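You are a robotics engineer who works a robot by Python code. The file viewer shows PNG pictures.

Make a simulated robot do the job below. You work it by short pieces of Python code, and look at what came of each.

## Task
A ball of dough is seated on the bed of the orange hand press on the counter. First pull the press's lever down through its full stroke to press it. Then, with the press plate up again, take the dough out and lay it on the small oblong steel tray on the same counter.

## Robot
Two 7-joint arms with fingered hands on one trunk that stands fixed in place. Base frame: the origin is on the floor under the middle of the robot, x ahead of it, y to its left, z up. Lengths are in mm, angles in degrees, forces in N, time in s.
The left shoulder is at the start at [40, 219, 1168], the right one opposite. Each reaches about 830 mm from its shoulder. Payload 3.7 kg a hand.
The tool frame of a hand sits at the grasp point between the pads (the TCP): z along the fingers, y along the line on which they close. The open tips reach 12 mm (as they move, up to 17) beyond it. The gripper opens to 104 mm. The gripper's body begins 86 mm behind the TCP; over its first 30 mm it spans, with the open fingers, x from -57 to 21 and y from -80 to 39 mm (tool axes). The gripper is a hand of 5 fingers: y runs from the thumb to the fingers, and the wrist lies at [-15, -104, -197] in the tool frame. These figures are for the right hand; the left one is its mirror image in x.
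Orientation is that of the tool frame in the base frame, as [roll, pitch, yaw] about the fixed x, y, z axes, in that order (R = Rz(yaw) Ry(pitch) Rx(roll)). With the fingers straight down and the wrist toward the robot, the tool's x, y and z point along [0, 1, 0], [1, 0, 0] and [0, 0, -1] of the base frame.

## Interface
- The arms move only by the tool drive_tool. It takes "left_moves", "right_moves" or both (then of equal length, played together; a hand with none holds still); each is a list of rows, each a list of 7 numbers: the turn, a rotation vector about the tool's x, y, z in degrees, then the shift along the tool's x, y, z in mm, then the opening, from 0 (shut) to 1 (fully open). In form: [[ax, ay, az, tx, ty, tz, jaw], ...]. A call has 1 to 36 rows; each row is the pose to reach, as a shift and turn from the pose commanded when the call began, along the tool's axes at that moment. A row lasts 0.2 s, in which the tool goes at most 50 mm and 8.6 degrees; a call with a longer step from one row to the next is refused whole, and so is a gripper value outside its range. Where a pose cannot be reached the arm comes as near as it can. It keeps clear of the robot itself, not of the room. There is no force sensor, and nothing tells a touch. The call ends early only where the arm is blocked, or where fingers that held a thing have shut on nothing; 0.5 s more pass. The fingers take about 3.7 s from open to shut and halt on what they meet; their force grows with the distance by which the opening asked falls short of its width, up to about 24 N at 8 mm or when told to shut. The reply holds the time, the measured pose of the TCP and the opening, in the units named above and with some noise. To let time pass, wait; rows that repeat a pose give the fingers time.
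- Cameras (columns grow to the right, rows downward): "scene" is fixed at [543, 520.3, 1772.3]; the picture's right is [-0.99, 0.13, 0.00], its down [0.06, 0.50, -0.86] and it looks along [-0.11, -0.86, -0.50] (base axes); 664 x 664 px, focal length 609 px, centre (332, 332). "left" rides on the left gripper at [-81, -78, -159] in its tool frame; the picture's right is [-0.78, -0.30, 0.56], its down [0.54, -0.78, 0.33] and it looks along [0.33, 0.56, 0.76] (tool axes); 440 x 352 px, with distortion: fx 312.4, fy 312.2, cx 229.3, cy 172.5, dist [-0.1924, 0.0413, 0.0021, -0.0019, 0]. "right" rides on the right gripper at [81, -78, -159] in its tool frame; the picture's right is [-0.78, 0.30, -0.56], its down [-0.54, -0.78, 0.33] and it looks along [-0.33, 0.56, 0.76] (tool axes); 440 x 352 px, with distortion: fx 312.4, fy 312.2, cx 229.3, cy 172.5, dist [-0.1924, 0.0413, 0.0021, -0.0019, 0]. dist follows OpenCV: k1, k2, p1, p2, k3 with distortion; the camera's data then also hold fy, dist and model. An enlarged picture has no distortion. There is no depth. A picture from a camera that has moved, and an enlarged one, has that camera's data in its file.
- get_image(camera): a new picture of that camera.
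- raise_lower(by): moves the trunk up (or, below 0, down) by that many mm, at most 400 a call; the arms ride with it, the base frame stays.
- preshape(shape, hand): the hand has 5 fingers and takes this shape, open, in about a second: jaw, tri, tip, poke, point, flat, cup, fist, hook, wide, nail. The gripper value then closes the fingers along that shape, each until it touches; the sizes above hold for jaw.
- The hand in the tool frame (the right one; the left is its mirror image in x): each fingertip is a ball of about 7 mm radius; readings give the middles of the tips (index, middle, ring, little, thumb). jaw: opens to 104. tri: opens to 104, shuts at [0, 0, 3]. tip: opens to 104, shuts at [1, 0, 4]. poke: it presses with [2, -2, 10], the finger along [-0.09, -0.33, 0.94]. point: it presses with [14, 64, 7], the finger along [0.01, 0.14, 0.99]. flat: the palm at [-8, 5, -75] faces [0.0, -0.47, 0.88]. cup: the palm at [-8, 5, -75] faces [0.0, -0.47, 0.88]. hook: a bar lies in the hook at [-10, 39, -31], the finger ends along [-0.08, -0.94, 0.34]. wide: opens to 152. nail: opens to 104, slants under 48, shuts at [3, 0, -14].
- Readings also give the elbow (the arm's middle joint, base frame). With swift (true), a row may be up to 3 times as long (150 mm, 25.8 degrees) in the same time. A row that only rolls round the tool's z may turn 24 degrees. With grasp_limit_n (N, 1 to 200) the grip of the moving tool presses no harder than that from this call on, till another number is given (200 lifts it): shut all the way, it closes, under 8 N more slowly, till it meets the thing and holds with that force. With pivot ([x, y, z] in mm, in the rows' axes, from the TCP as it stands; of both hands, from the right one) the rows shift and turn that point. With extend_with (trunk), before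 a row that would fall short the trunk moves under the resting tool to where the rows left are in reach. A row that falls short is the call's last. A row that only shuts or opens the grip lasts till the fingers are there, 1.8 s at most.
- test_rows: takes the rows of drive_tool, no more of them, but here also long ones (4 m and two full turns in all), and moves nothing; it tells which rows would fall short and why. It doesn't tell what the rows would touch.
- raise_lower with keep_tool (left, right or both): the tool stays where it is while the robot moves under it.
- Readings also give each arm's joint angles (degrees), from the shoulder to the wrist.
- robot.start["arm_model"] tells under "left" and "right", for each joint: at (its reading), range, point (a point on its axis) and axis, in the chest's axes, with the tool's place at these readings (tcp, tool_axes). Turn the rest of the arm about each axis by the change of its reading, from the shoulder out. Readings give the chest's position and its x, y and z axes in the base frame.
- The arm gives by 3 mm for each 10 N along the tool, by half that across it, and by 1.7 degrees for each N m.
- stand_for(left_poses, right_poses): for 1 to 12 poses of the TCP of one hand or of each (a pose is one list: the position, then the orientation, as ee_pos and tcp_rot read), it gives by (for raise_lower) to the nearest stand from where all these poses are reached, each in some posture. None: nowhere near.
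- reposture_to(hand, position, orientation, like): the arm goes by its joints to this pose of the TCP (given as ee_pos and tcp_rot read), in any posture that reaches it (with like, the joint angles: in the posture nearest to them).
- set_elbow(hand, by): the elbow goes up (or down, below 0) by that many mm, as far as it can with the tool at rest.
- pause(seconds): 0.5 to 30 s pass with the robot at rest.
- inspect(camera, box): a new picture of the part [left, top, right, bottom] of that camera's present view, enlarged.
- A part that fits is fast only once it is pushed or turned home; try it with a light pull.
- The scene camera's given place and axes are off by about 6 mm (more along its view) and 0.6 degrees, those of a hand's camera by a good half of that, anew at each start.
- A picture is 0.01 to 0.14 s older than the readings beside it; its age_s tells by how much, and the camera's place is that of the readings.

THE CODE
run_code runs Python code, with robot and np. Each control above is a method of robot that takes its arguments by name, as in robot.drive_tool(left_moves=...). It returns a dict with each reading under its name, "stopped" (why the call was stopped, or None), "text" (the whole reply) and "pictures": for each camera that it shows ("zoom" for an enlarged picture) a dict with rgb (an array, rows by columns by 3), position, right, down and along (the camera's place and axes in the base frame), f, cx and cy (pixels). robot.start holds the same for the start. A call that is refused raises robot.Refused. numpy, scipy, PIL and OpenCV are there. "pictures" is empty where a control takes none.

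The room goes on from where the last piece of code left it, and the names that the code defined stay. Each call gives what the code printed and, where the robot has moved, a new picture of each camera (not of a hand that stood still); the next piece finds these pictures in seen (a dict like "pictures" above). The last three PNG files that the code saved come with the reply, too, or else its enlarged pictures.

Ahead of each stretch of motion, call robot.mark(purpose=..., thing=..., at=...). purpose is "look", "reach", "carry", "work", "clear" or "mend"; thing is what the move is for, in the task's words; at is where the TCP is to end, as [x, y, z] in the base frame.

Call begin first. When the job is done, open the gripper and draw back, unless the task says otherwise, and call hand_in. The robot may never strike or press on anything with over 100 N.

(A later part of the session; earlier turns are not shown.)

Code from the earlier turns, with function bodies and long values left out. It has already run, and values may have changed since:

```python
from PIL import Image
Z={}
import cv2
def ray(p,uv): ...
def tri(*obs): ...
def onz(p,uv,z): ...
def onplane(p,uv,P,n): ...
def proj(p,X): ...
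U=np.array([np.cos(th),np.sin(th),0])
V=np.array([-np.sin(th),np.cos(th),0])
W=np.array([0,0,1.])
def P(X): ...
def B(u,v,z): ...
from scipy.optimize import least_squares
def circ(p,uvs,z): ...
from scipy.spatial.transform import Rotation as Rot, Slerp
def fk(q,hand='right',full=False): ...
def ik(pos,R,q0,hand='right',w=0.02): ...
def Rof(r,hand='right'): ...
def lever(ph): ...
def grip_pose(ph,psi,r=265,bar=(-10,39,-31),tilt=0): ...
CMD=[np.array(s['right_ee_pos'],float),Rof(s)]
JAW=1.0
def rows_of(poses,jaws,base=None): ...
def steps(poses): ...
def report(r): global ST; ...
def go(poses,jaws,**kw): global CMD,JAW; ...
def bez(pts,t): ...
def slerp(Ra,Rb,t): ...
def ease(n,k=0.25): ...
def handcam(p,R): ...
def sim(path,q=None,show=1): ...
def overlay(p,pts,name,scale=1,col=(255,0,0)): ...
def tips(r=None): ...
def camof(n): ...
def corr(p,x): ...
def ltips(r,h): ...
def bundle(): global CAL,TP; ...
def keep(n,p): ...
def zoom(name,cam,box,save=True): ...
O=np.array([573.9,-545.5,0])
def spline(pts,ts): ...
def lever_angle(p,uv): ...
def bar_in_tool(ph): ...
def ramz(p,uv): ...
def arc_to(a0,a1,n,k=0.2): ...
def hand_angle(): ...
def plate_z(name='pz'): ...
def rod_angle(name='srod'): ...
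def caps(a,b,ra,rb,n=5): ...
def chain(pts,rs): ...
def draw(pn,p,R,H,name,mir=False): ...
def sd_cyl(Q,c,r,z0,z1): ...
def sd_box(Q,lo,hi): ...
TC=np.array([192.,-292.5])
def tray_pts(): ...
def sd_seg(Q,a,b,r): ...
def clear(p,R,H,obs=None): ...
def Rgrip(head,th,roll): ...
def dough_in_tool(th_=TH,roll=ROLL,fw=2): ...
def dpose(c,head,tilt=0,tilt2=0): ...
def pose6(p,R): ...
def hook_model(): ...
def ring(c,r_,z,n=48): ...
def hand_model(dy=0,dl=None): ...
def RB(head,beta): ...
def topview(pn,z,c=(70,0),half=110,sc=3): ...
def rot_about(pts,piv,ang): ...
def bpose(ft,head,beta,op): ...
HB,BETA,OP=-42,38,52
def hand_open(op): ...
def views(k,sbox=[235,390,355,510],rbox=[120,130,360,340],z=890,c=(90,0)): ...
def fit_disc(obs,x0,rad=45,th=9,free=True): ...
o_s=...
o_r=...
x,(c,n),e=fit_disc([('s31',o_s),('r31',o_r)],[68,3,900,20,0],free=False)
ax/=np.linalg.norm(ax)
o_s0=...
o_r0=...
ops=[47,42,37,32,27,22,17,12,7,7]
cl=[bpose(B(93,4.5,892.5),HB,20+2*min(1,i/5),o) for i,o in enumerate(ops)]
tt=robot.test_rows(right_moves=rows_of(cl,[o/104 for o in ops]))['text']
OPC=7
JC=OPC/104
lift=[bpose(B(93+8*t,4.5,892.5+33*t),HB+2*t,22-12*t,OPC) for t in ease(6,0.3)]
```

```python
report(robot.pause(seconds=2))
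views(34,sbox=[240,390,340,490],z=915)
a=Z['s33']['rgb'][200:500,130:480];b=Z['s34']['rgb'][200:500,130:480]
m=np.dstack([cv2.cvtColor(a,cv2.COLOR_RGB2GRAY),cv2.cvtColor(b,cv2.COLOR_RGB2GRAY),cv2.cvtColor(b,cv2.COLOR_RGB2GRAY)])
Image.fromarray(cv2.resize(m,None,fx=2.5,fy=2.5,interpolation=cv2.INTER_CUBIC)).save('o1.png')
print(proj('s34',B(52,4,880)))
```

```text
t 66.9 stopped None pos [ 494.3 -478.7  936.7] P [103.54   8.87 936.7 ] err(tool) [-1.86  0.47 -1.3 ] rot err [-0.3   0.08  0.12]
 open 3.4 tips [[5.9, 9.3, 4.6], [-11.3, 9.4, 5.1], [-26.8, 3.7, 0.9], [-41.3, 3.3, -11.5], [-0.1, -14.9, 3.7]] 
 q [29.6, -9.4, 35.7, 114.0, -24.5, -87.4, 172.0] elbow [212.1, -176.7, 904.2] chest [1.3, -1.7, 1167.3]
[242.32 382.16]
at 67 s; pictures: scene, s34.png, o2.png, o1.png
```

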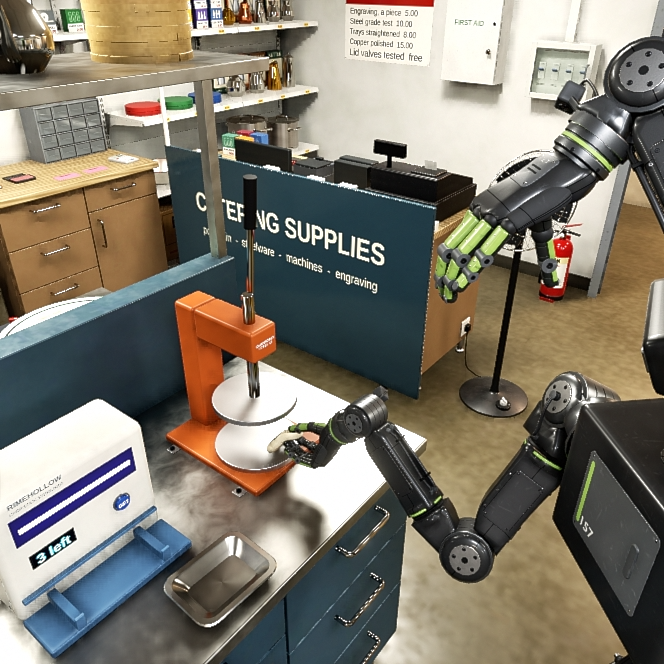

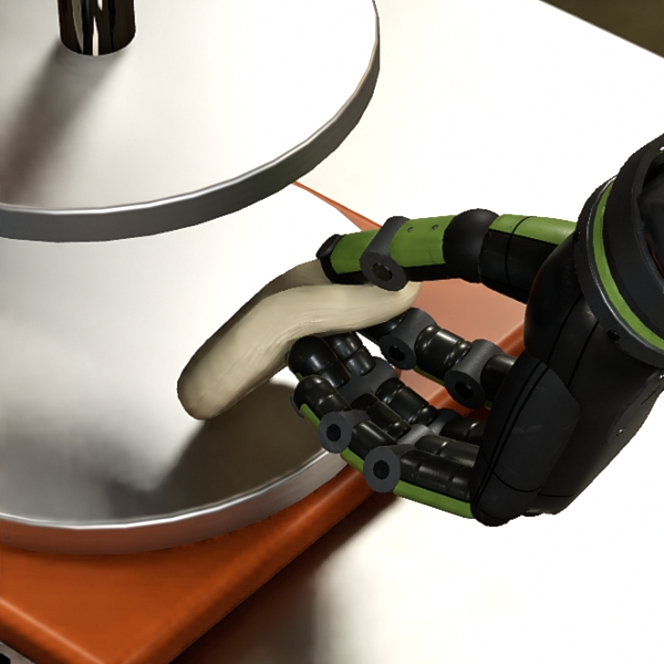

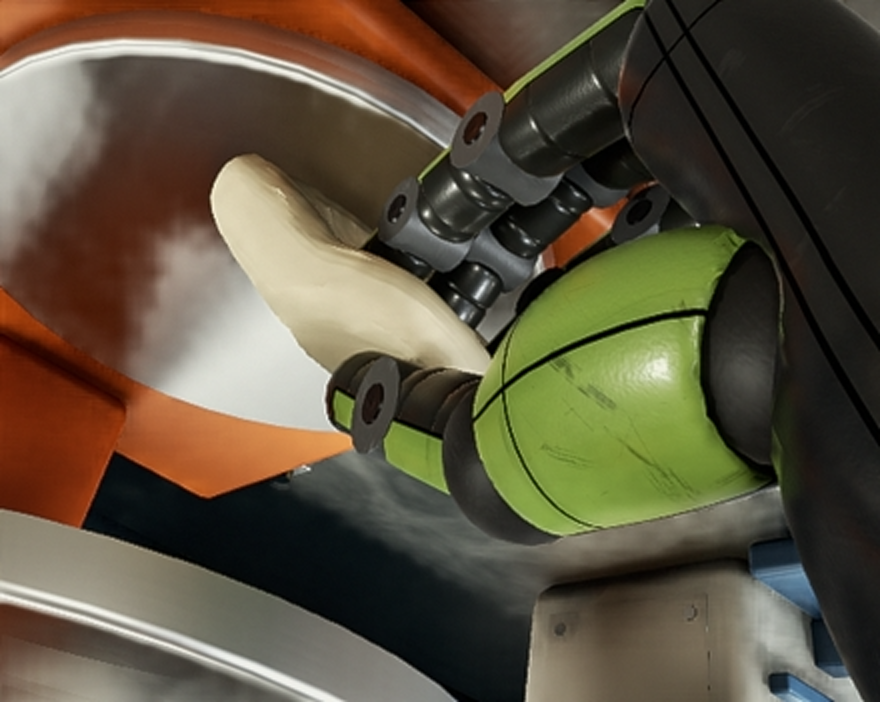

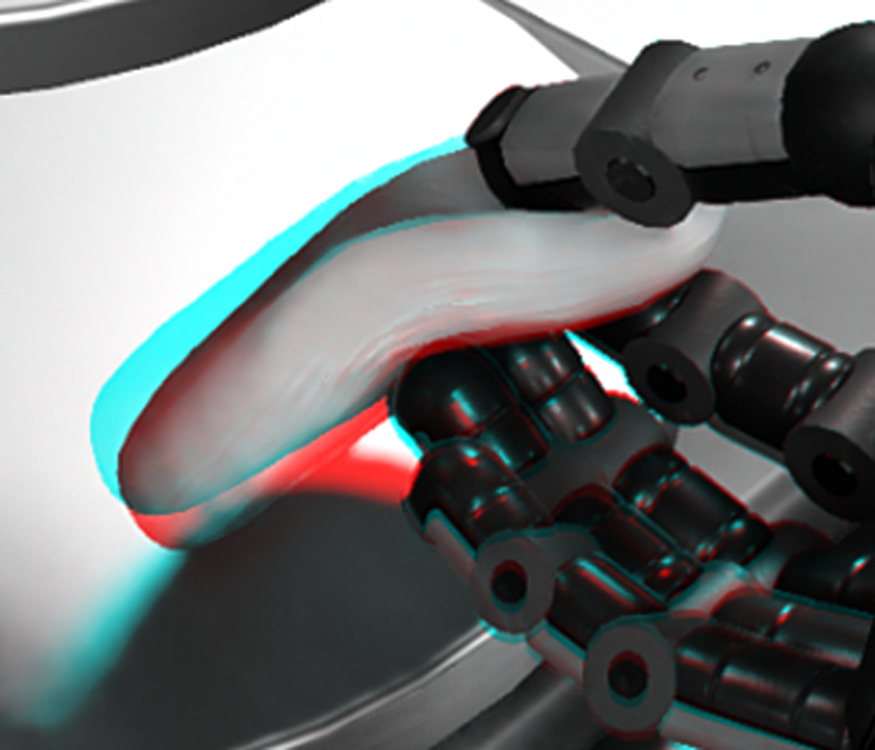

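```python
HT=35
FT=np.array([np.cos(np.radians(HT)),np.sin(np.radians(HT)),0]);TCB=B(*TC,0)
def zmin(a,beta,op,m=2):
    H=hand_open(op)
    for z in np.arange(855,930,1.0):
        if clear(*bpose(TCB+FT*a+W*z,HT,beta,op),H,['tray'])['tray'][0]>=m: return z
for beta,op in ((20,7),(30,7),(40,7),(40,30),(50,30),(50,45)):
    print(beta,op,[(a,zmin(a,beta,op)) for a in (-10,-20,-30,-40,-50,-60,-70)])
p_a=B(101,4.5,925.5);p_e=TCB+FT*8+W*925
carry=[]
for t in ease(16,0.22):
    carry.append(bpose(bez([p_a,B(125,0,965),B(215,-40,940),TCB-FT*70+W*955,p_e],t),-40+(HT+40)*t,10-5*min(1,3*t),OPC))
print(steps(carry))
for p,R in carry: print(P(p).round(),P(p+R@np.array([-5,55,30])).round(),clear(p,R,hand_open(7),['upper','counter','tray','blue','machine']))
lay=[bpose(TCB+FT*a+W*z,HT,b_,o) for a,z,b_,o in [(8,905,8,7),(-8,893,20,7),(-20,882,32,7),(-25,872,48,35),(-55,880,50,40),(-90,930,45,50)]]
sim(carry+lay,show=3)
print(robot.test_rows(right_moves=rows_of(carry+lay,JC))['text'])
```

```text
20 7 [(-10, np.float64(882.0)), (-20, np.float64(887.0)), (-30, np.float64(892.0)), (-40, np.float64(894.0)), (-50, np.float64(893.0)), (-60, np.float64(892.0)), (-70, np.float64(890.0))]
30 7 [(-10, np.float64(871.0)), (-20, np.float64(878.0)), (-30, np.float64(885.0)), (-40, np.float64(886.0)), (-50, np.float64(886.0)), (-60, np.float64(887.0)), (-70, np.float64(887.0))]
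40 7 [(-10, np.float64(865.0)), (-20, np.float64(871.0)), (-30, np.float64(877.0)), (-40, np.float64(880.0)), (-50, np.float64(881.0)), (-60, np.float64(884.0)), (-70, np.float64(884.0))]
40 30 [(-10, np.float64(863.0)), (-20, np.float64(863.0)), (-30, np.float64(871.0)), (-40, np.float64(875.0)), (-50, np.float64(878.0)), (-60, np.float64(881.0)), (-70, np.float64(882.0))]
50 30 [(-10, np.float64(860.0)), (-20, np.float64(860.0)), (-30, np.float64(863.0)), (-40, np.float64(868.0)), (-50, np.float64(874.0)), (-60, np.float64(878.0)), (-70, np.float64(879.0))]
50 45 [(-10, np.float64(860.0)), (-20, np.float64(860.0)), (-30, np.float64(860.0)), (-40, np.float64(864.0)), (-50, np.float64(871.0)), (-60, np.float64(877.0)), (-70, np.float64(878.0))]
(np.float64(37.303579422232644), np.float64(6.1285211509893225))
[103.  10. 939.] [ 84.   3. 879.] {'upper': (30.3, 'thumb'), 'counter': (47.2, 'middle'), 'tray': (176.7, 'little'), 'blue': (234.1, 'little'), 'machine': (244.3, 'little')}
[107.   9. 943.] [ 87.   1. 884.] {'upper': (27.7, 'thumb'), 'counter': (51.6, 'middle'), 'tray': (179.3, 'little'), 'blue': (235.3, 'little'), 'machine': (246.3, 'little')}
[115.   6. 949.] [ 95.  -3. 891.] {'upper': (26.3, 'thumb'), 'counter': (57.1, 'middle'), 'tray': (180.5, 'little'), 'blue': (236.5, 'little'), 'machine': (249.2, 'little')}
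[127.  -1. 955.] [107. -13. 897.] {'upper': (32.1, 'thumb'), 'counter': (61.9, 'middle'), 'tray': (177.0, 'little'), 'blue': (236.0, 'little'), 'machine': (251.9, 'little')}
[142. -14. 958.] [122. -28. 900.] {'upper': (44.6, 'thumb'), 'counter': (64.4, 'middle'), 'tray': (169.7, 'little'), 'blue': (232.6, 'little'), 'machine': (250.6, 'ring')}
[156. -32. 960.] [137. -49. 902.] {'upper': (60.5, 'thumb'), 'counter': (65.1, 'middle'), 'tray': (158.2, 'little'), 'blue': (224.5, 'ring'), 'machine': (245.1, 'ring')}
[168. -55. 960.] [151. -74. 903.] {'upper': (78.7, 'thumb'), 'counter': (65.4, 'middle'), 'tray': (142.4, 'little'), 'blue': (210.9, 'ring'), 'machine': (236.8, 'ring')}
[179. -83. 959.] [ 164. -104.  902.] {'upper': (99.2, 'thumb'), 'counter': (64.9, 'middle'), 'tray': (123.1, 'little'), 'blue': (194.5, 'ring'), 'machine': (223.2, 'middle')}
[ 187. -116.  958.] [ 174. -138.  901.] {'upper': (121.6, 'thumb'), 'counter': (63.8, 'middle'), 'tray': (100.3, 'ring'), 'blue': (173.5, 'middle'), 'machine': (205.2, 'thumb')}
[ 192. -151.  957.] [ 181. -174.  899.] {'upper': (112.1, 'cam'), 'counter': (62.2, 'middle'), 'tray': (77.0, 'middle'), 'blue': (150.4, 'index'), 'machine': (186.7, 'thumb')}
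[ 194. -188.  954.] [ 186. -212.  897.] {'upper': (96.3, 'cam'), 'counter': (59.8, 'middle'), 'tray': (55.9, 'middle'), 'blue': (124.7, 'index'), 'machine': (168.5, 'index')}
[ 193. -225.  951.] [ 188. -250.  893.] {'upper': (84.5, 'cam'), 'counter': (56.4, 'middle'), 'tray': (39.1, 'middle'), 'blue': (103.6, 'index'), 'machine': (154.6, 'index')}
[ 191. -259.  946.] [ 188. -284.  889.] {'upper': (74.2, 'cam'), 'counter': (51.6, 'middle'), 'tray': (35.0, 'middle'), 'blue': (90.7, 'index'), 'machine': (147.0, 'index')}
[ 188. -281.  941.] [ 187. -307.  884.] {'upper': (70.1, 'cam'), 'counter': (46.7, 'middle'), 'tray': (34.0, 'middle'), 'blue': (85.2, 'index'), 'machine': (144.0, 'index')}
[ 186. -293.  938.] [ 186. -319.  880.] {'upper': (68.9, 'cam'), 'counter': (43.1, 'middle'), 'tray': (32.5, 'middle'), 'blue': (81.4, 'index'), 'machine': (142.0, 'index')}
[ 185. -297.  936.] [ 186. -322.  879.] {'upper': (68.7, 'cam'), 'counter': (41.7, 'middle'), 'tray': (31.9, 'middle'), 'blue': (80.1, 'index'), 'machine': (141.2, 'index')}
1 [103.  10. 939.] [ 29.  -9.  36. 114. -23. -87. 171.] 0.0 elbow [516.  -1. 901.] wrist [ 280.   13. 1075.]
4 [127.  -1. 955.] [ 26.  -8.  37. 122. -11. -92. 161.] 0.0 elbow [524.  16. 890.] wrist [ 305.   42. 1084.]
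7 [168. -55. 960.] [ 22.  -9.  35. 127.   3. -97. 151.] 0.0 elbow [542.  24. 881.] wrist [ 328.   44. 1081.]
10 [ 192. -151.  957.] [ 24. -10.  28. 119.   9. -98. 145.] 0.0 elbow [537.  10. 889.] wrist [ 313.   -7. 1078.]
13 [ 191. -259.  946.] [ 33.  -8.  23.  99.  15. -93. 136.] 0.0 elbow [502. -14. 913.] wrist [ 262.  -85. 1067.]
16 [ 185. -297.  936.] [ 38.  -6.  22.  87.  19. -91. 131.] 0.0 elbow [479. -21. 929.] wrist [ 233. -115. 1058.]
19 [ 189. -275.  893.] [  44.   -2.   12.   77.    4. -106.  138.] 0.0 elbow [446. -27. 955.] wrist [ 224. -167. 1086.]
22 [ 198. -223.  955.] [  63.  -22.   43.   81.  -47. -115.  109.] 0.1 elbow [ 488. -123. 1044.] wrist [ 225. -161. 1169.]
every row is in reach
right fingertips at the last pose, as now bent (base frame): [[593.0, -252.0, 947.0], [583.0, -239.0, 947.0], [575.0, -225.0, 954.0], [558.0, -218.0, 962.0], [602.0, -239.0, 964.0]]
at 67 s; pictures: scene
```

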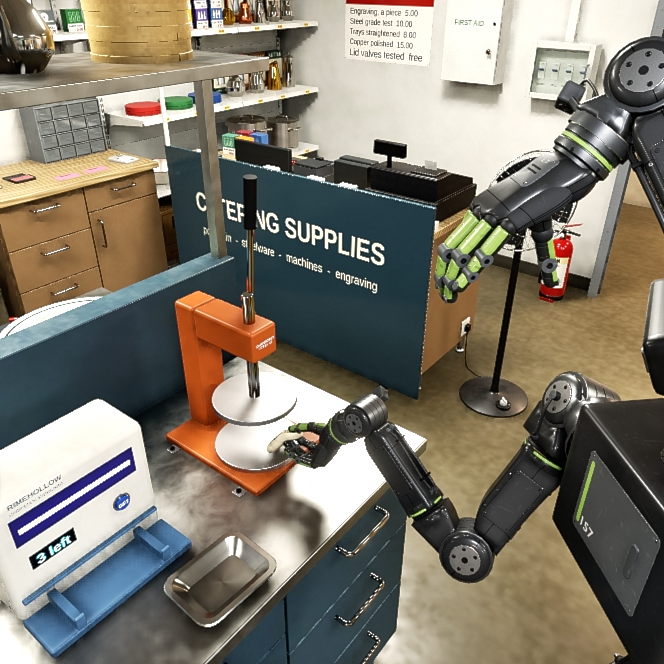

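```python
robot.mark(purpose='carry',thing='dough',at=[float(x) for x in lay[2][0]])
r=go(carry,JC)
print([P(t) for t in tips()])
views(35,sbox=[150,490,300,640],z=880,c=(190,-292))
```

```text
t 70.5 stopped None pos [ 651.9 -202.5  938.6] P [ 186.86 -298.02  938.6 ] err(tool) [-1.91 -2.4   0.65] rot err [-0.1  -0.32  0.17]
 open 3.4 tips [[5.6, 7.8, 5.5], [-10.7, 8.9, 3.7], [-26.8, 3.7, 0.9], [-41.3, 3.3, -11.5], [-0.1, -14.9, 3.7]] 
 q [34.7, 5.5, 8.3, 87.5, 31.7, -85.4, 143.1] elbow [236.1, -252.4, 918.9] chest [1.9, -1.6, 1166.6]
[array([ 180.56, -301.79,  930.32]), array([ 196.95, -302.7 ,  929.44]), array([ 213.19, -303.14,  934.93]), array([ 229.57, -293.47,  936.48]), array([ 186.06, -302.96,  953.11])]
at 70 s; pictures: scene, right, s35.png, o2.png, o1.png
```

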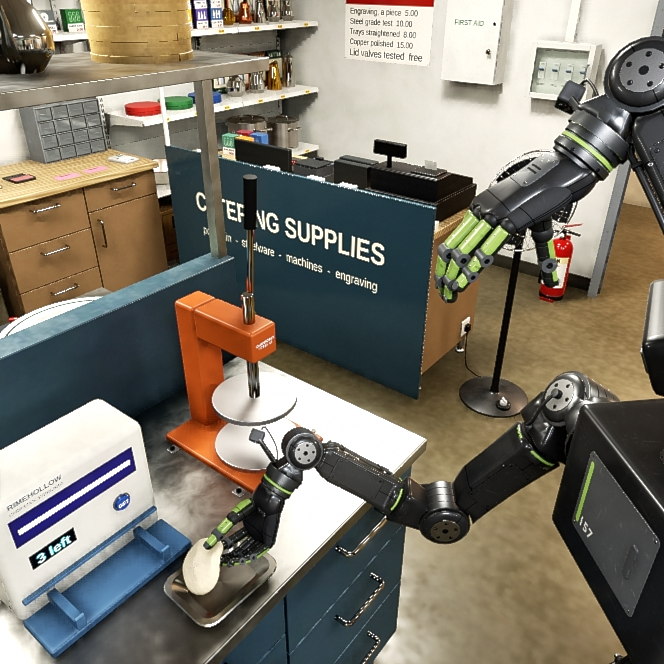

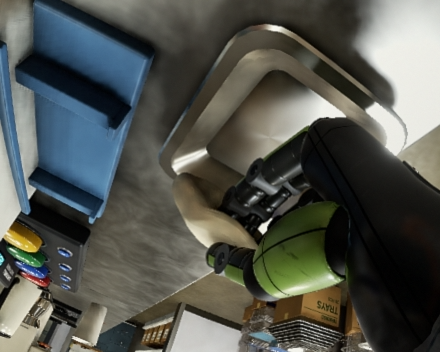

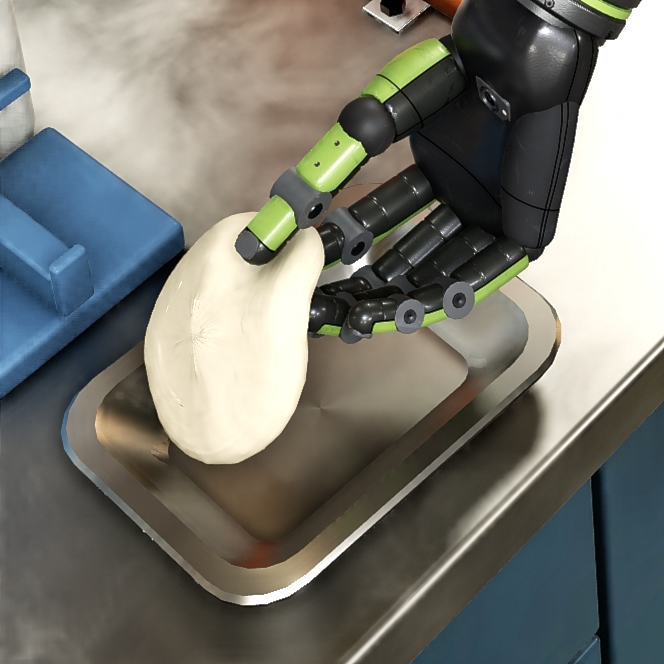

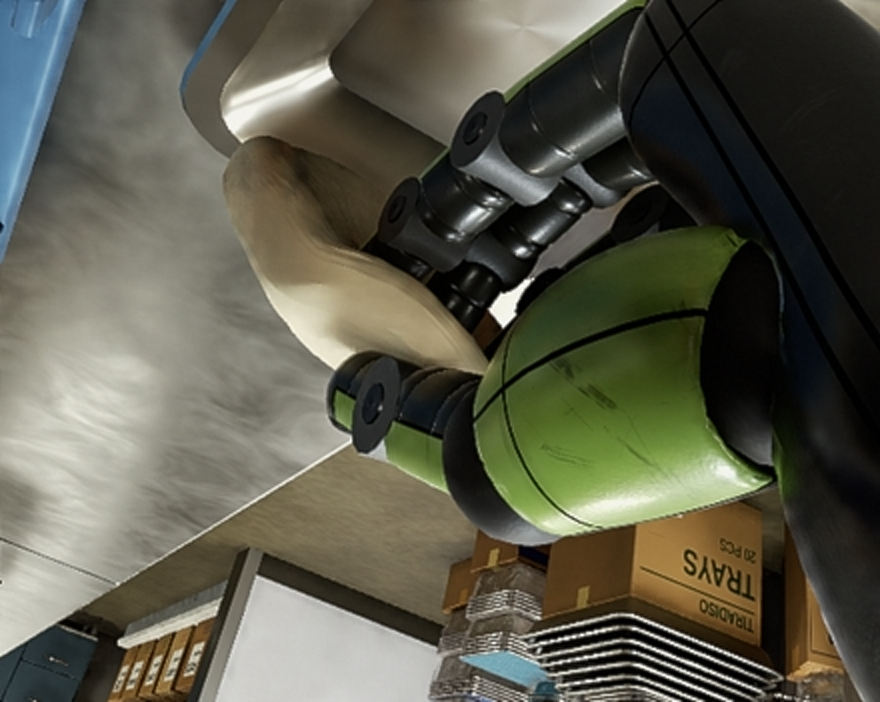

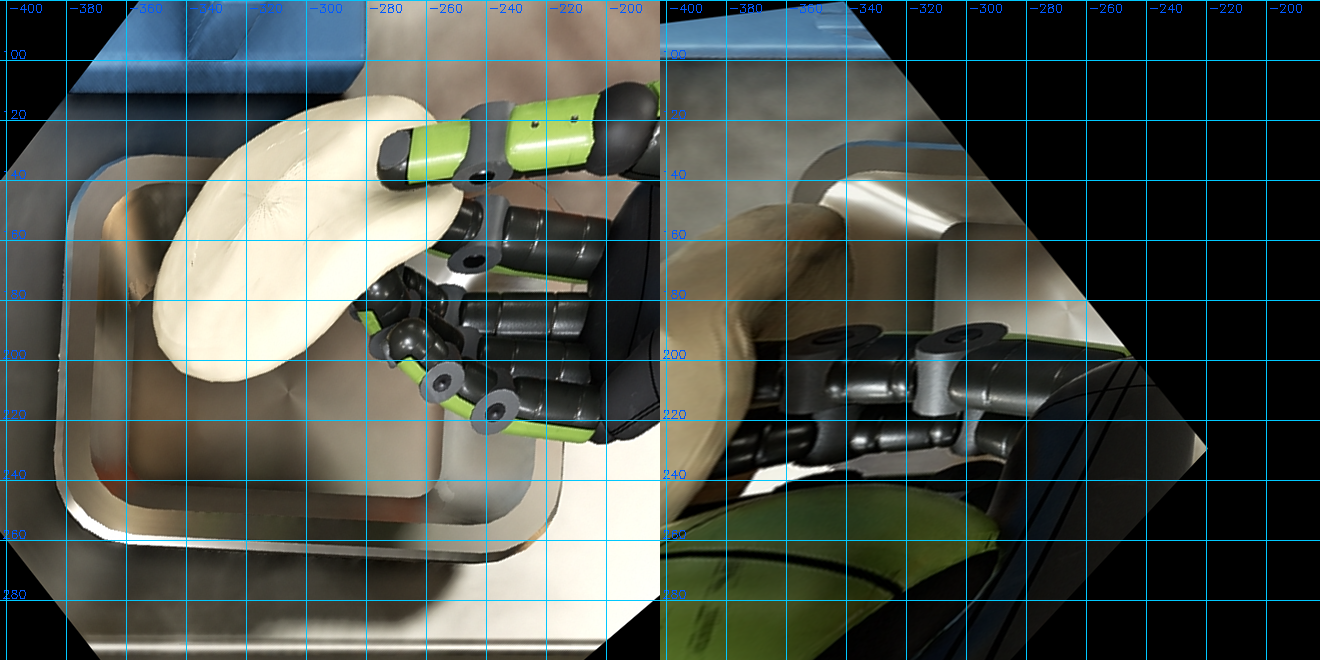

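```python
o_s=[(145,345),(152,310),(175,268),(200,240),(148,390),(162,428),(185,453),(215,464),(245,459),(275,438),(298,402),(307,365)]
o_r=np.array([(222,180),(230,152),(255,136),(300,148),(350,170),(385,190),(235,228),(258,280)])/2
x,(c,n),e=fit_disc([('s35',o_s),('r35',o_r)],[188,-322,918,0,55]);print(x,e,P(O+n))
dn=-W+n*(n@W);dn/=np.linalg.norm(dn)
print('low edge centre',P(c+dn*(x[5]-x[6])),'bottom z',(c+dn*(x[5]-x[6]))[2]-x[6])
print('top centre',[P(onplane('s35',(200,336),B(u_,0,0),U)) for u_ in (183,188,193)])
print('tray centre from hand cam',P(onz('r35',(522/2,29/2),850)),P(tri(('s35',(321,409)),('r35',(522/2,29/2)))[0]))
```

```text
[ 179.9  -326.12  909.3    -2.03   60.7    43.71    0.65] 1.8065489816545734 [ 0.03 -0.87  0.49]
low edge centre [ 180.6  -347.15  871.73] bottom z 871.0891791951858
top centre [array([ 183.  , -335.  ,  928.41]), array([ 188.  , -338.35,  935.57]), array([ 193.  , -341.69,  942.72])]
tray centre from hand cam [ 194.82 -293.46  850.  ] [ 193.92 -292.47  851.53]
at 70 s; pictures: none, as the robot has not moved
```

```python
TCB2=TCB+U*8
ts=ease(8,0.25)
w=[bez([(8,925,5,0),(-3,905,6,1),(-10,890,18,1),(-20,880,32,1)],t) for t in ts]
laid=[bpose(TCB+U*8*k+FT*a+W*z,HT+3*t,b_,OPC) for (a,z,b_,k),t in zip(w,ts)]
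print([clear(p,R,hand_open(7),['tray'])['tray'] for p,R in laid])
tt=robot.test_rows(right_moves=rows_of(laid,JC))['text'];print(tt)
if 'every row is in reach' in tt:
    robot.mark(purpose='carry',thing='dough',at=[float(x) for x in laid[-1][0]])
    r=go(laid,JC)
    print([P(t) for t in tips()])
    views(36,sbox=[150,500,290,640],z=868,c=(190,-292))
```

```text
[(29.5, 'middle'), (23.0, 'middle'), (17.0, 'middle'), (12.5, 'middle'), (9.8, 'middle'), (6.7, 'middle'), (5.2, 'middle'), (4.4, 'middle')]
every row is in reach
right fingertips at the last pose, as now bent (base frame): [[633.0, -215.0, 883.0], [621.0, -202.0, 883.0], [612.0, -189.0, 889.0], [593.0, -184.0, 895.0], [637.0, -203.0, 902.0]]
t 73.1 stopped None pos [ 628.6 -209.3  891.9] P [ 198.57 -276.76  891.9 ] err(tool) [-1.59 -1.49  1.03] rot err [-0.2  -0.17 -0.11]
 open 3.4 tips [[5.6, 7.8, 5.5], [-10.7, 8.9, 3.7], [-26.8, 3.7, 0.9], [-41.3, 3.3, -11.5], [-0.6, -14.0, 2.9]] 
 q [43.6, 13.1, -8.5, 78.2, 28.7, -101.8, 152.2] elbow [270.7, -287.5, 959.1] chest [1.8, -1.6, 1167.0]
[array([ 192.95, -276.58,  882.37]), array([ 209.38, -276.44,  882.4 ]), array([ 225.32, -278.77,  888.29]), array([ 240.95, -270.31,  895.24]), array([ 197.97, -286.67,  902.2 ])]
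at 73 s; pictures: scene, right, s36.png, o2.png, o1.png
```

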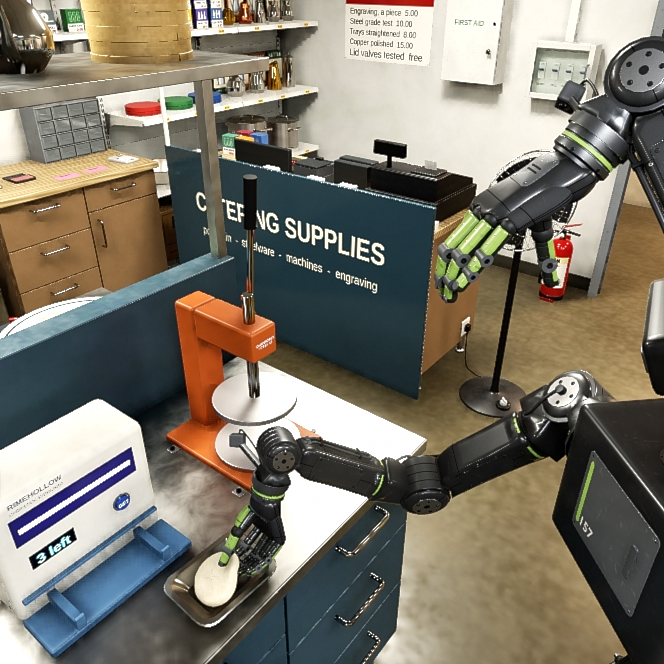

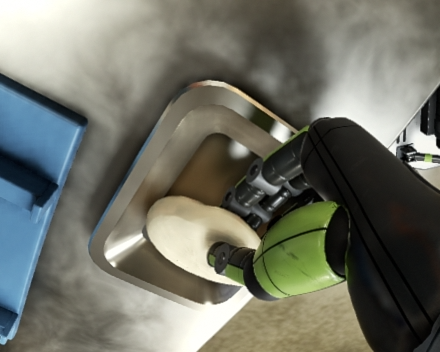

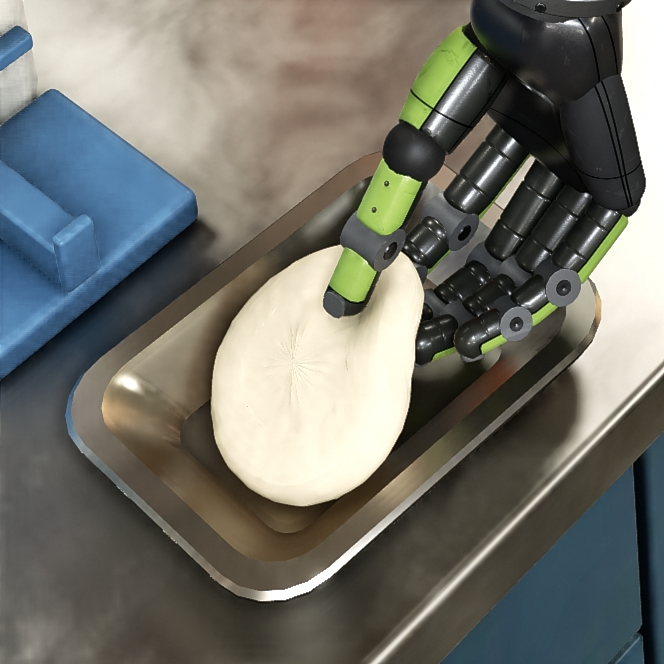

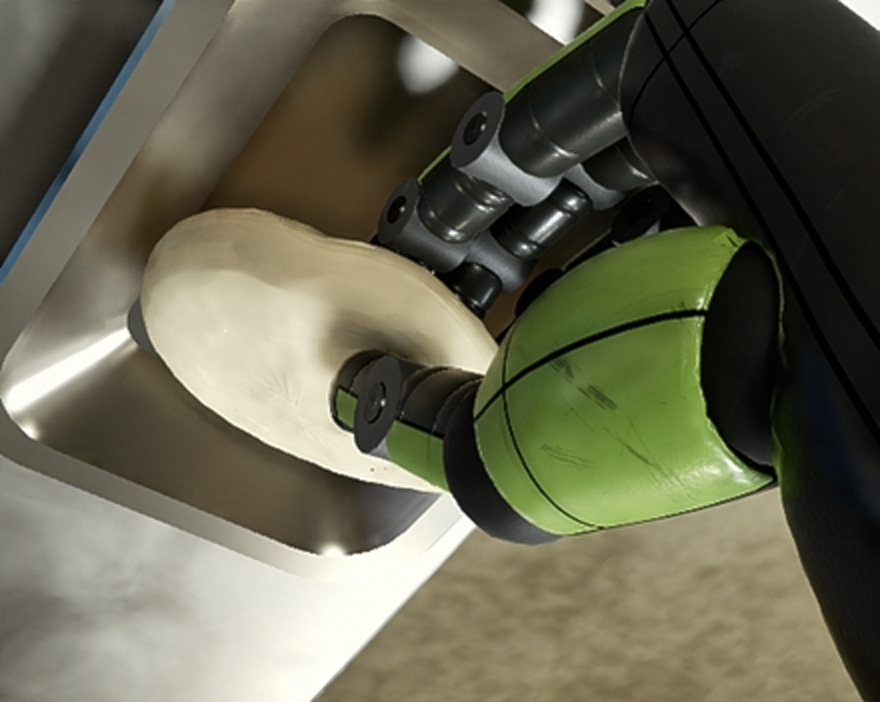

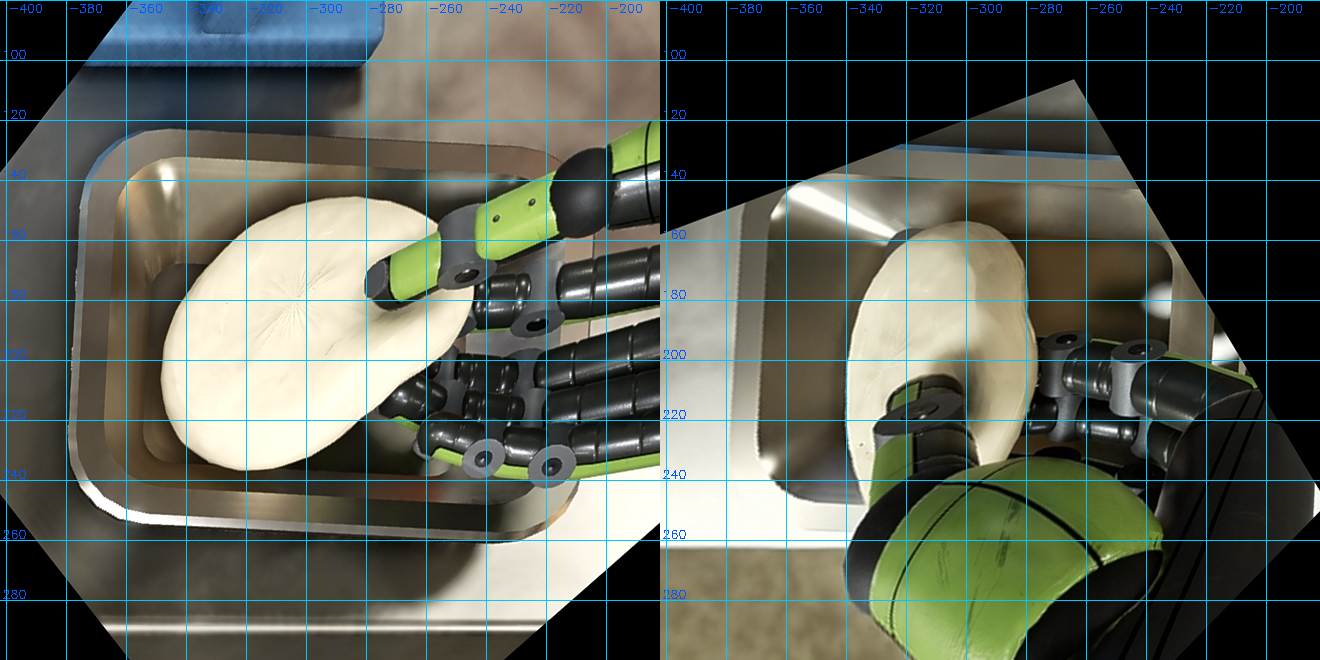

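```python
rel=[(-20,880,32,12),(-20,879,34,17),(-21,877,37,22),(-23,874,41,27),(-27,871,45,32),(-33,870,48,37),(-41,871,49,42),(-51,876,49,45),(-61,882,48,45),(-69,889,47,45),(-73,895,46,45)]
relp=[bpose(TCB+U*(8-3*min(1,i/6))+FT*a+W*z,HT+3,b_,o) for i,(a,z,b_,o) in enumerate(rel)]
jw=[x[3]/104 for x in rel]
print([clear(p,R,hand_open(j*104),['tray'])['tray'] for (p,R),j in zip(relp,jw)],steps(relp))
print([clear(p,R,hand_open(45),['upper','head']) for p,R in relp[-1:]])
tt=robot.test_rows(right_moves=rows_of(relp,jw))['text'];print(tt)
if 'every row is in reach' in tt and min(clear(p,R,hand_open(j*104),['tray'])['tray'][0] for (p,R),j in zip(relp,jw))>1.5:
    robot.mark(purpose='clear',thing='dough',at=[float(x) for x in relp[-1][0]])
    r=go(relp,jw)
    print([P(t) for t in tips()])
    views(37,sbox=[150,500,290,640],rbox=[60,110,360,350],z=865,c=(190,-292))
```

```text
[(5.5, 'middle'), (7.1, 'middle'), (7.9, 'middle'), (8.2, 'middle'), (7.6, 'middle'), (7.4, 'middle'), (5.7, 'middle'), (5.0, 'middle'), (6.8, 'middle'), (13.1, 'middle'), (18.9, 'middle')] (np.float64(12.17953316662143), np.float64(3.999999999999998))
[{'upper': (131.6, 'cam'), 'head': (133.6, 'cam')}]
every row is in reach
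right fingertips at the last pose, as now bent (base frame): [[602.0, -239.0, 910.0], [591.0, -226.0, 910.0], [583.0, -212.0, 917.0], [566.0, -206.0, 925.0], [610.0, -225.0, 927.0]]
t 76.4 stopped None pos [ 601.  -234.4  919.4] P [ 200.4  -239.49  919.4 ] err(tool) [ 1.   -1.25 -0.24] rot err [ 0.1  -0.    0.14]
 open 44.2 tips [[5.9, 30.1, 4.1], [-10.6, 30.1, 4.1], [-28.0, 30.1, 0.9], [-41.8, 31.1, -11.6], [-0.1, -30.2, 2.5]] 
 q [51.6, 18.8, -18.6, 77.0, 34.2, -115.3, 158.7] elbow [290.2, -314.0, 995.1] chest [2.1, -1.2, 1168.5]
[array([ 196.94, -220.14,  895.5 ]), array([ 213.31, -222.21,  895.53]), array([ 230.85, -222.18,  897.86]), array([ 245.7 , -214.57,  906.16]), array([ 197.53, -262.74,  938.62])]
at 76 s; pictures: scene, right, s37.png, o2.png, o1.png
```

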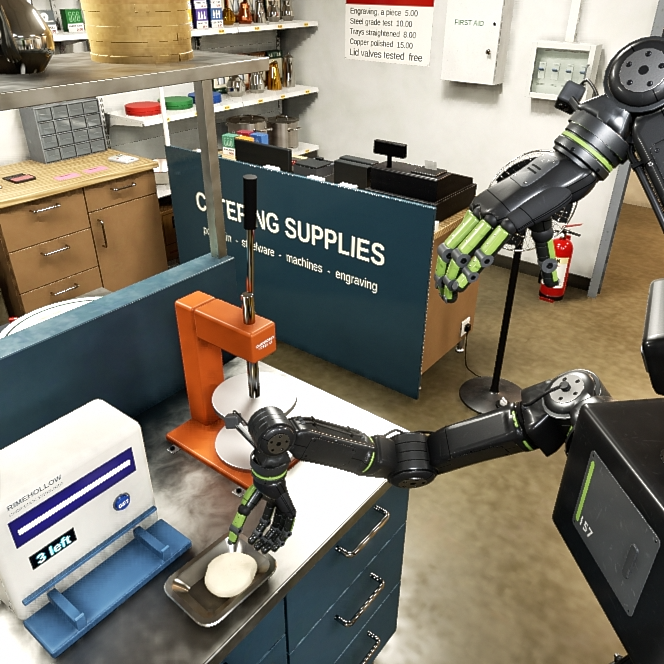

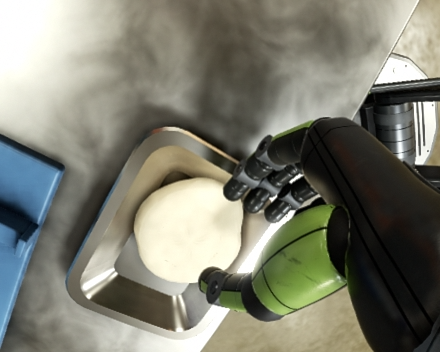

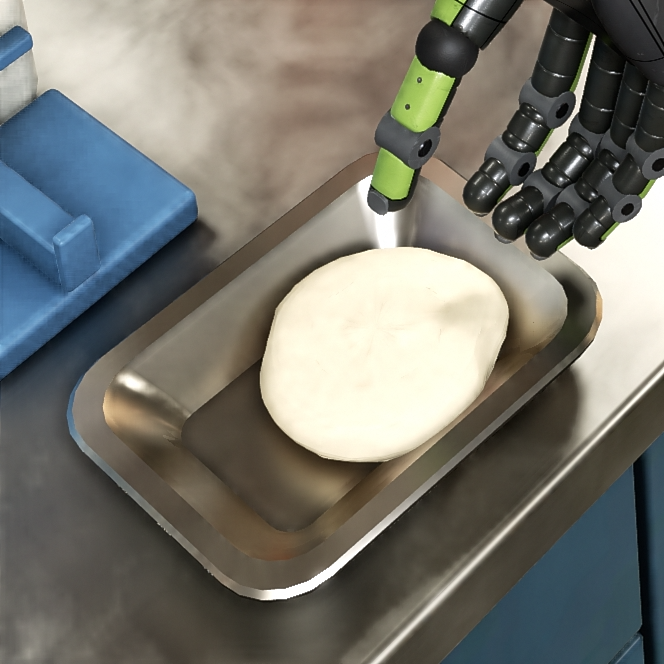

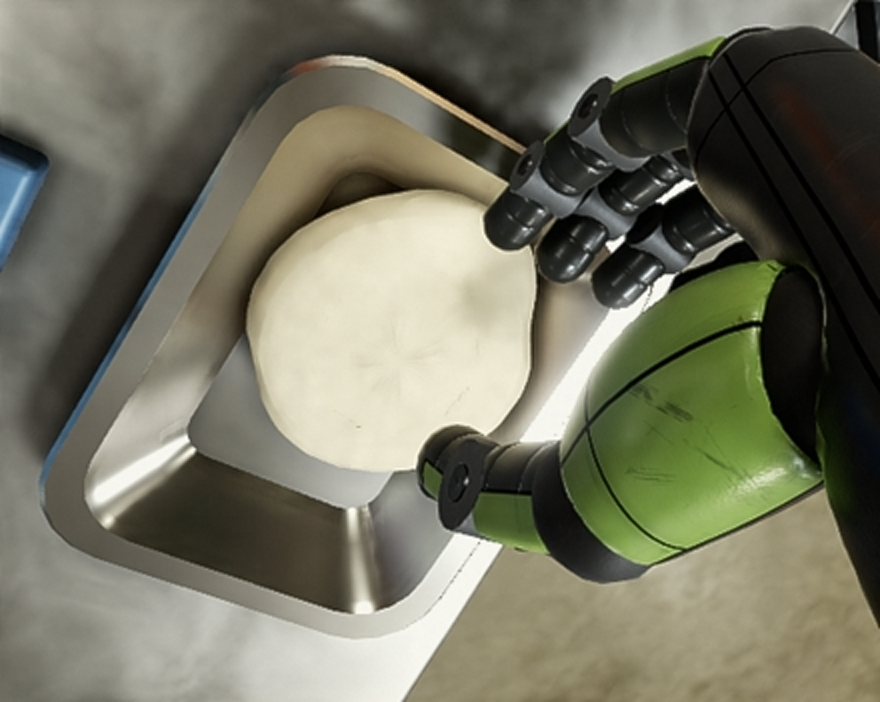

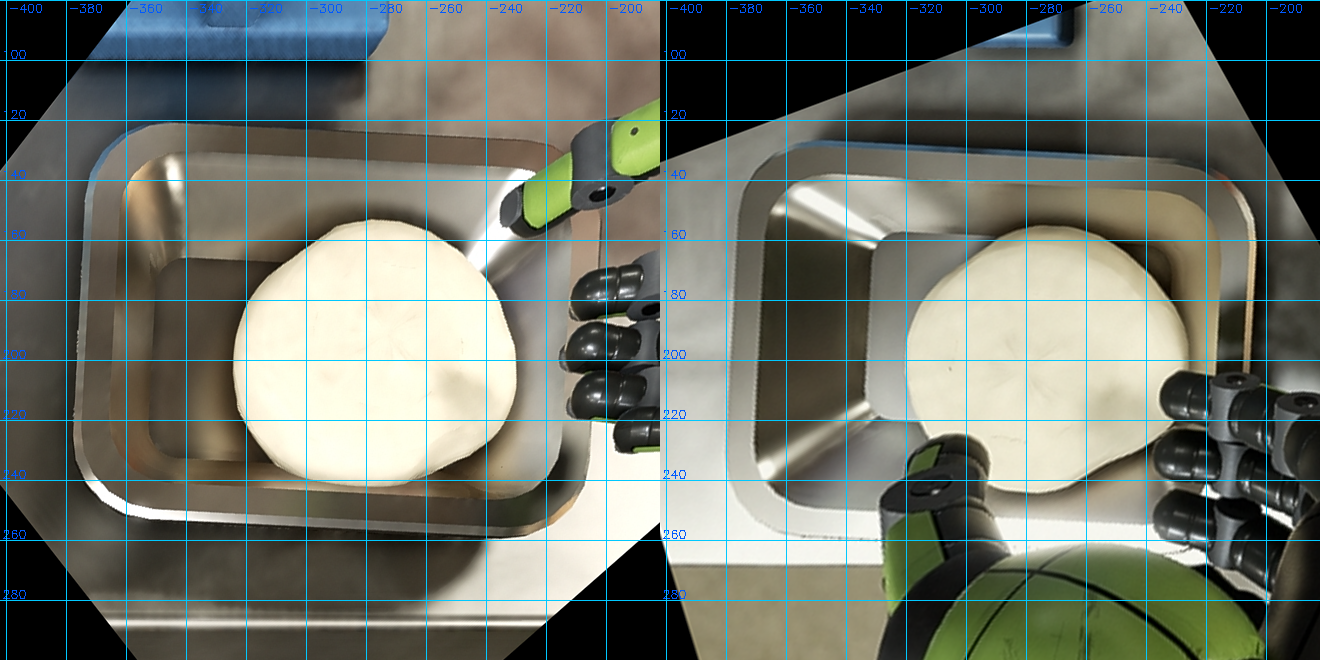

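```python
p_s,R_s=CMD
p_f=B(290,-70,1040);R_f=RB(15,12)
back=[(bez([p_s,p_s+W*60-FT*30+U*15,p_f],t),slerp(R_s,R_f,min(1,1.3*t))) for t in ease(11,0.25)]
jw=list(np.linspace(JAW,1,12)[1:])
print(steps(back),[min(v[0] for v in clear(p,R,hand_open(j*104),['tray','upper','head','counter','lever']).values()) for (p,R),j in zip(back,jw)])
tt=robot.test_rows(right_moves=rows_of(back,jw))['text'];print(tt)
if 'every row is in reach' in tt:
    robot.mark(purpose='clear',thing='dough',at=[float(x) for x in p_f])
    r=go(back,jw)
    print(plate_z())
    zoom('s38','scene',[150,510,290,650]);zoom('s39','scene',[130,160,380,510])
    print(lever_angle('s39',(322,33)))
```

```text
(np.float64(33.59870078076635), np.float64(6.438167487711282)) [19.2, 23.9, 33.2, 45.7, 61.5, 80.4, 90.7, 101.9, 113.8, 121.1, 122.3]
right hand would fall short: row 6, 7, 8, 9, 10, 11 (row 6: joint 6, 7 at its end (1 is at the shoulder); short by 11.0 mm and 2.0 degrees; another posture of the arm reaches the last pose; with extend_with the robot looks for a place from which the rows are in reach)
right fingertips at the last pose, as now bent (base frame): [[418.0, -296.0, 1011.0], [413.0, -280.0, 1011.0], [406.0, -264.0, 1011.0], [390.0, -254.0, 1012.0], [427.0, -287.0, 1070.0]]
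at 76 s; pictures: scene
```

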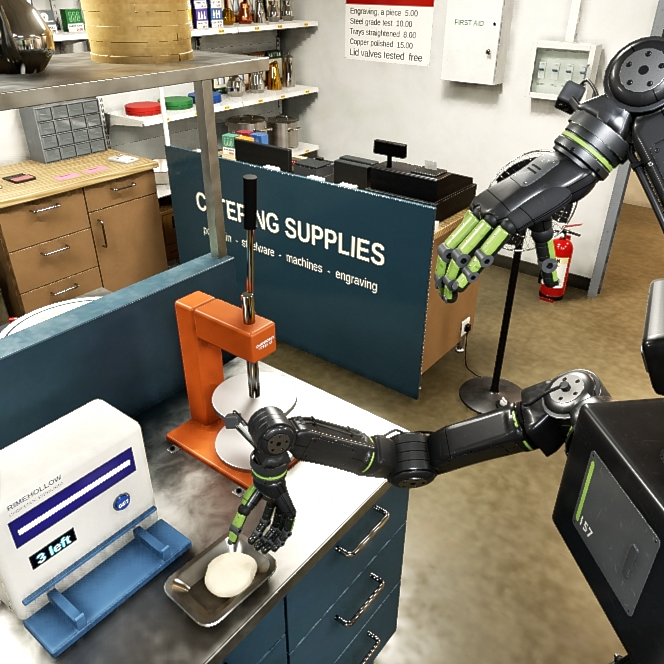

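```python
p_f=B(255,-120,1050);R_f=slerp(R_s,Rgrip(25,0,0),0.75)
back=[(bez([p_s,p_s+W*70-FT*20+U*10,p_f],t),slerp(R_s,R_f,t)) for t in ease(12,0.22)]
jw=list(np.linspace(JAW,1,13)[1:])
cl_=[min(v[0] for v in clear(p,R,hand_open(j*104),['tray','upper','head','counter','lever']).values()) for (p,R),j in zip(back,jw)]
print(steps(back),cl_)
tt=robot.test_rows(right_moves=rows_of(back,jw))['text'];print(tt)
if 'every row is in reach' in tt and min(cl_)>15 and steps(back)[1]<8.6:
    robot.mark(purpose='clear',thing='dough',at=[float(x) for x in p_f])
    r=go(back,jw)
    print(plate_z())
    zoom('s38','scene',[150,510,290,650]);zoom('s39','scene',[130,160,380,510])
    print(lever_angle('s39',(322,33)))
```

```text
(np.float64(23.11088784627573), np.float64(7.5822736094177365)) [19.6, 25.0, 35.0, 46.1, 59.2, 74.4, 91.5, 103.1, 114.9, 126.9, 129.0, 126.9]
every row is in reach
right fingertips at the last pose, as now bent (base frame): [[492.0, -306.0, 1046.0], [487.0, -302.0, 1030.0], [479.0, -299.0, 1015.0], [463.0, -302.0, 1004.0], [473.0, -251.0, 1060.0]]
t 79.9 stopped None pos [ 478.2 -278.8 1049. ] P [ 256.04 -121.36 1049.  ] err(tool) [-1.27 -1.16  1.  ] rot err [ 0.05 -0.08  0.14]
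 open 102.2 tips [[5.5, 58.3, 3.1], [-10.2, 59.3, 4.6], [-28.0, 59.7, 1.0], [-43.9, 57.9, -18.0], [0.5, -59.5, 2.0]] 
 q [14.3, 45.1, -15.9, 142.7, -0.3, -89.4, 149.8] elbow [113.7, -437.6, 953.3] chest [-0.3, -1.9, 1167.8]
(np.float64(999.6), 0.95)
(np.float64(4.714047446629176), np.float64(306.2111404145841))
at 80 s; pictures: scene, right, spz.png, s38.png, s39.png
```

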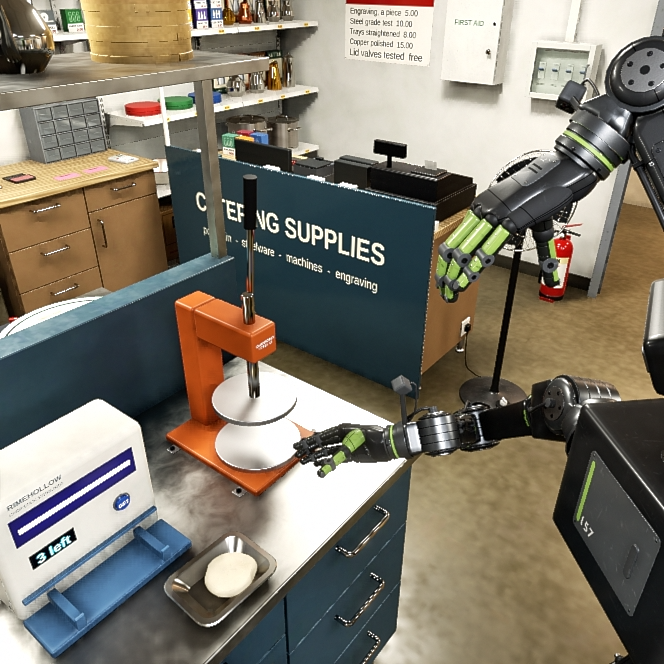

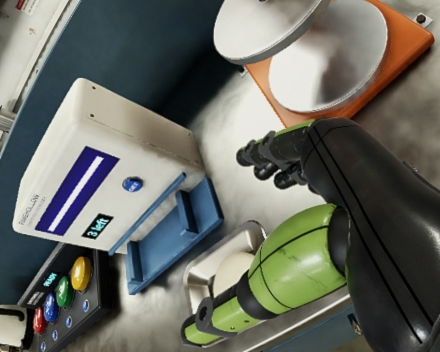

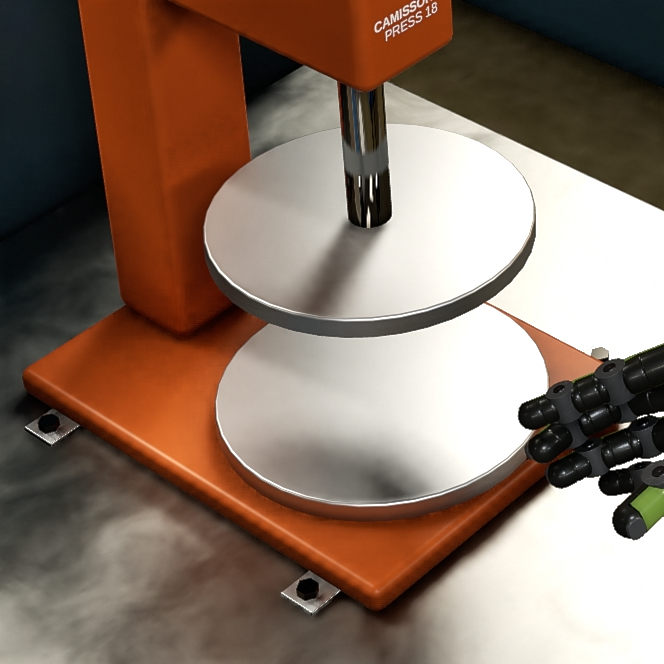

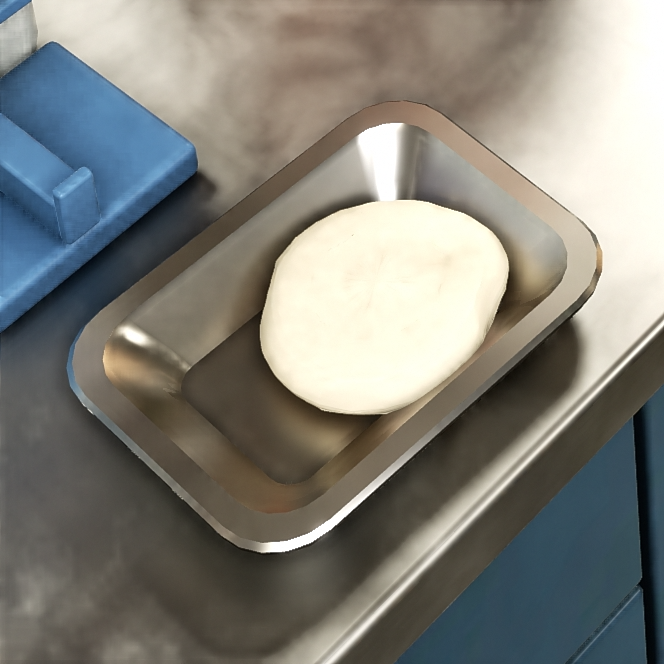

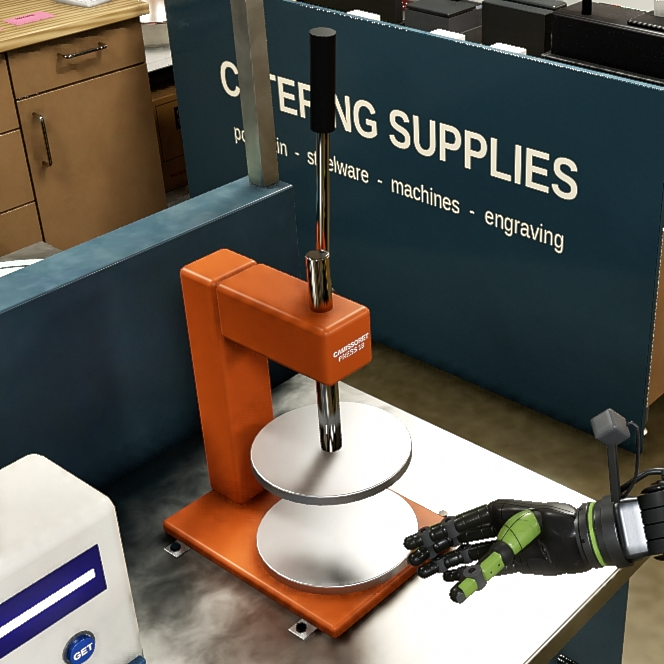

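Request:
hand_in()

```text
Handed in.
```

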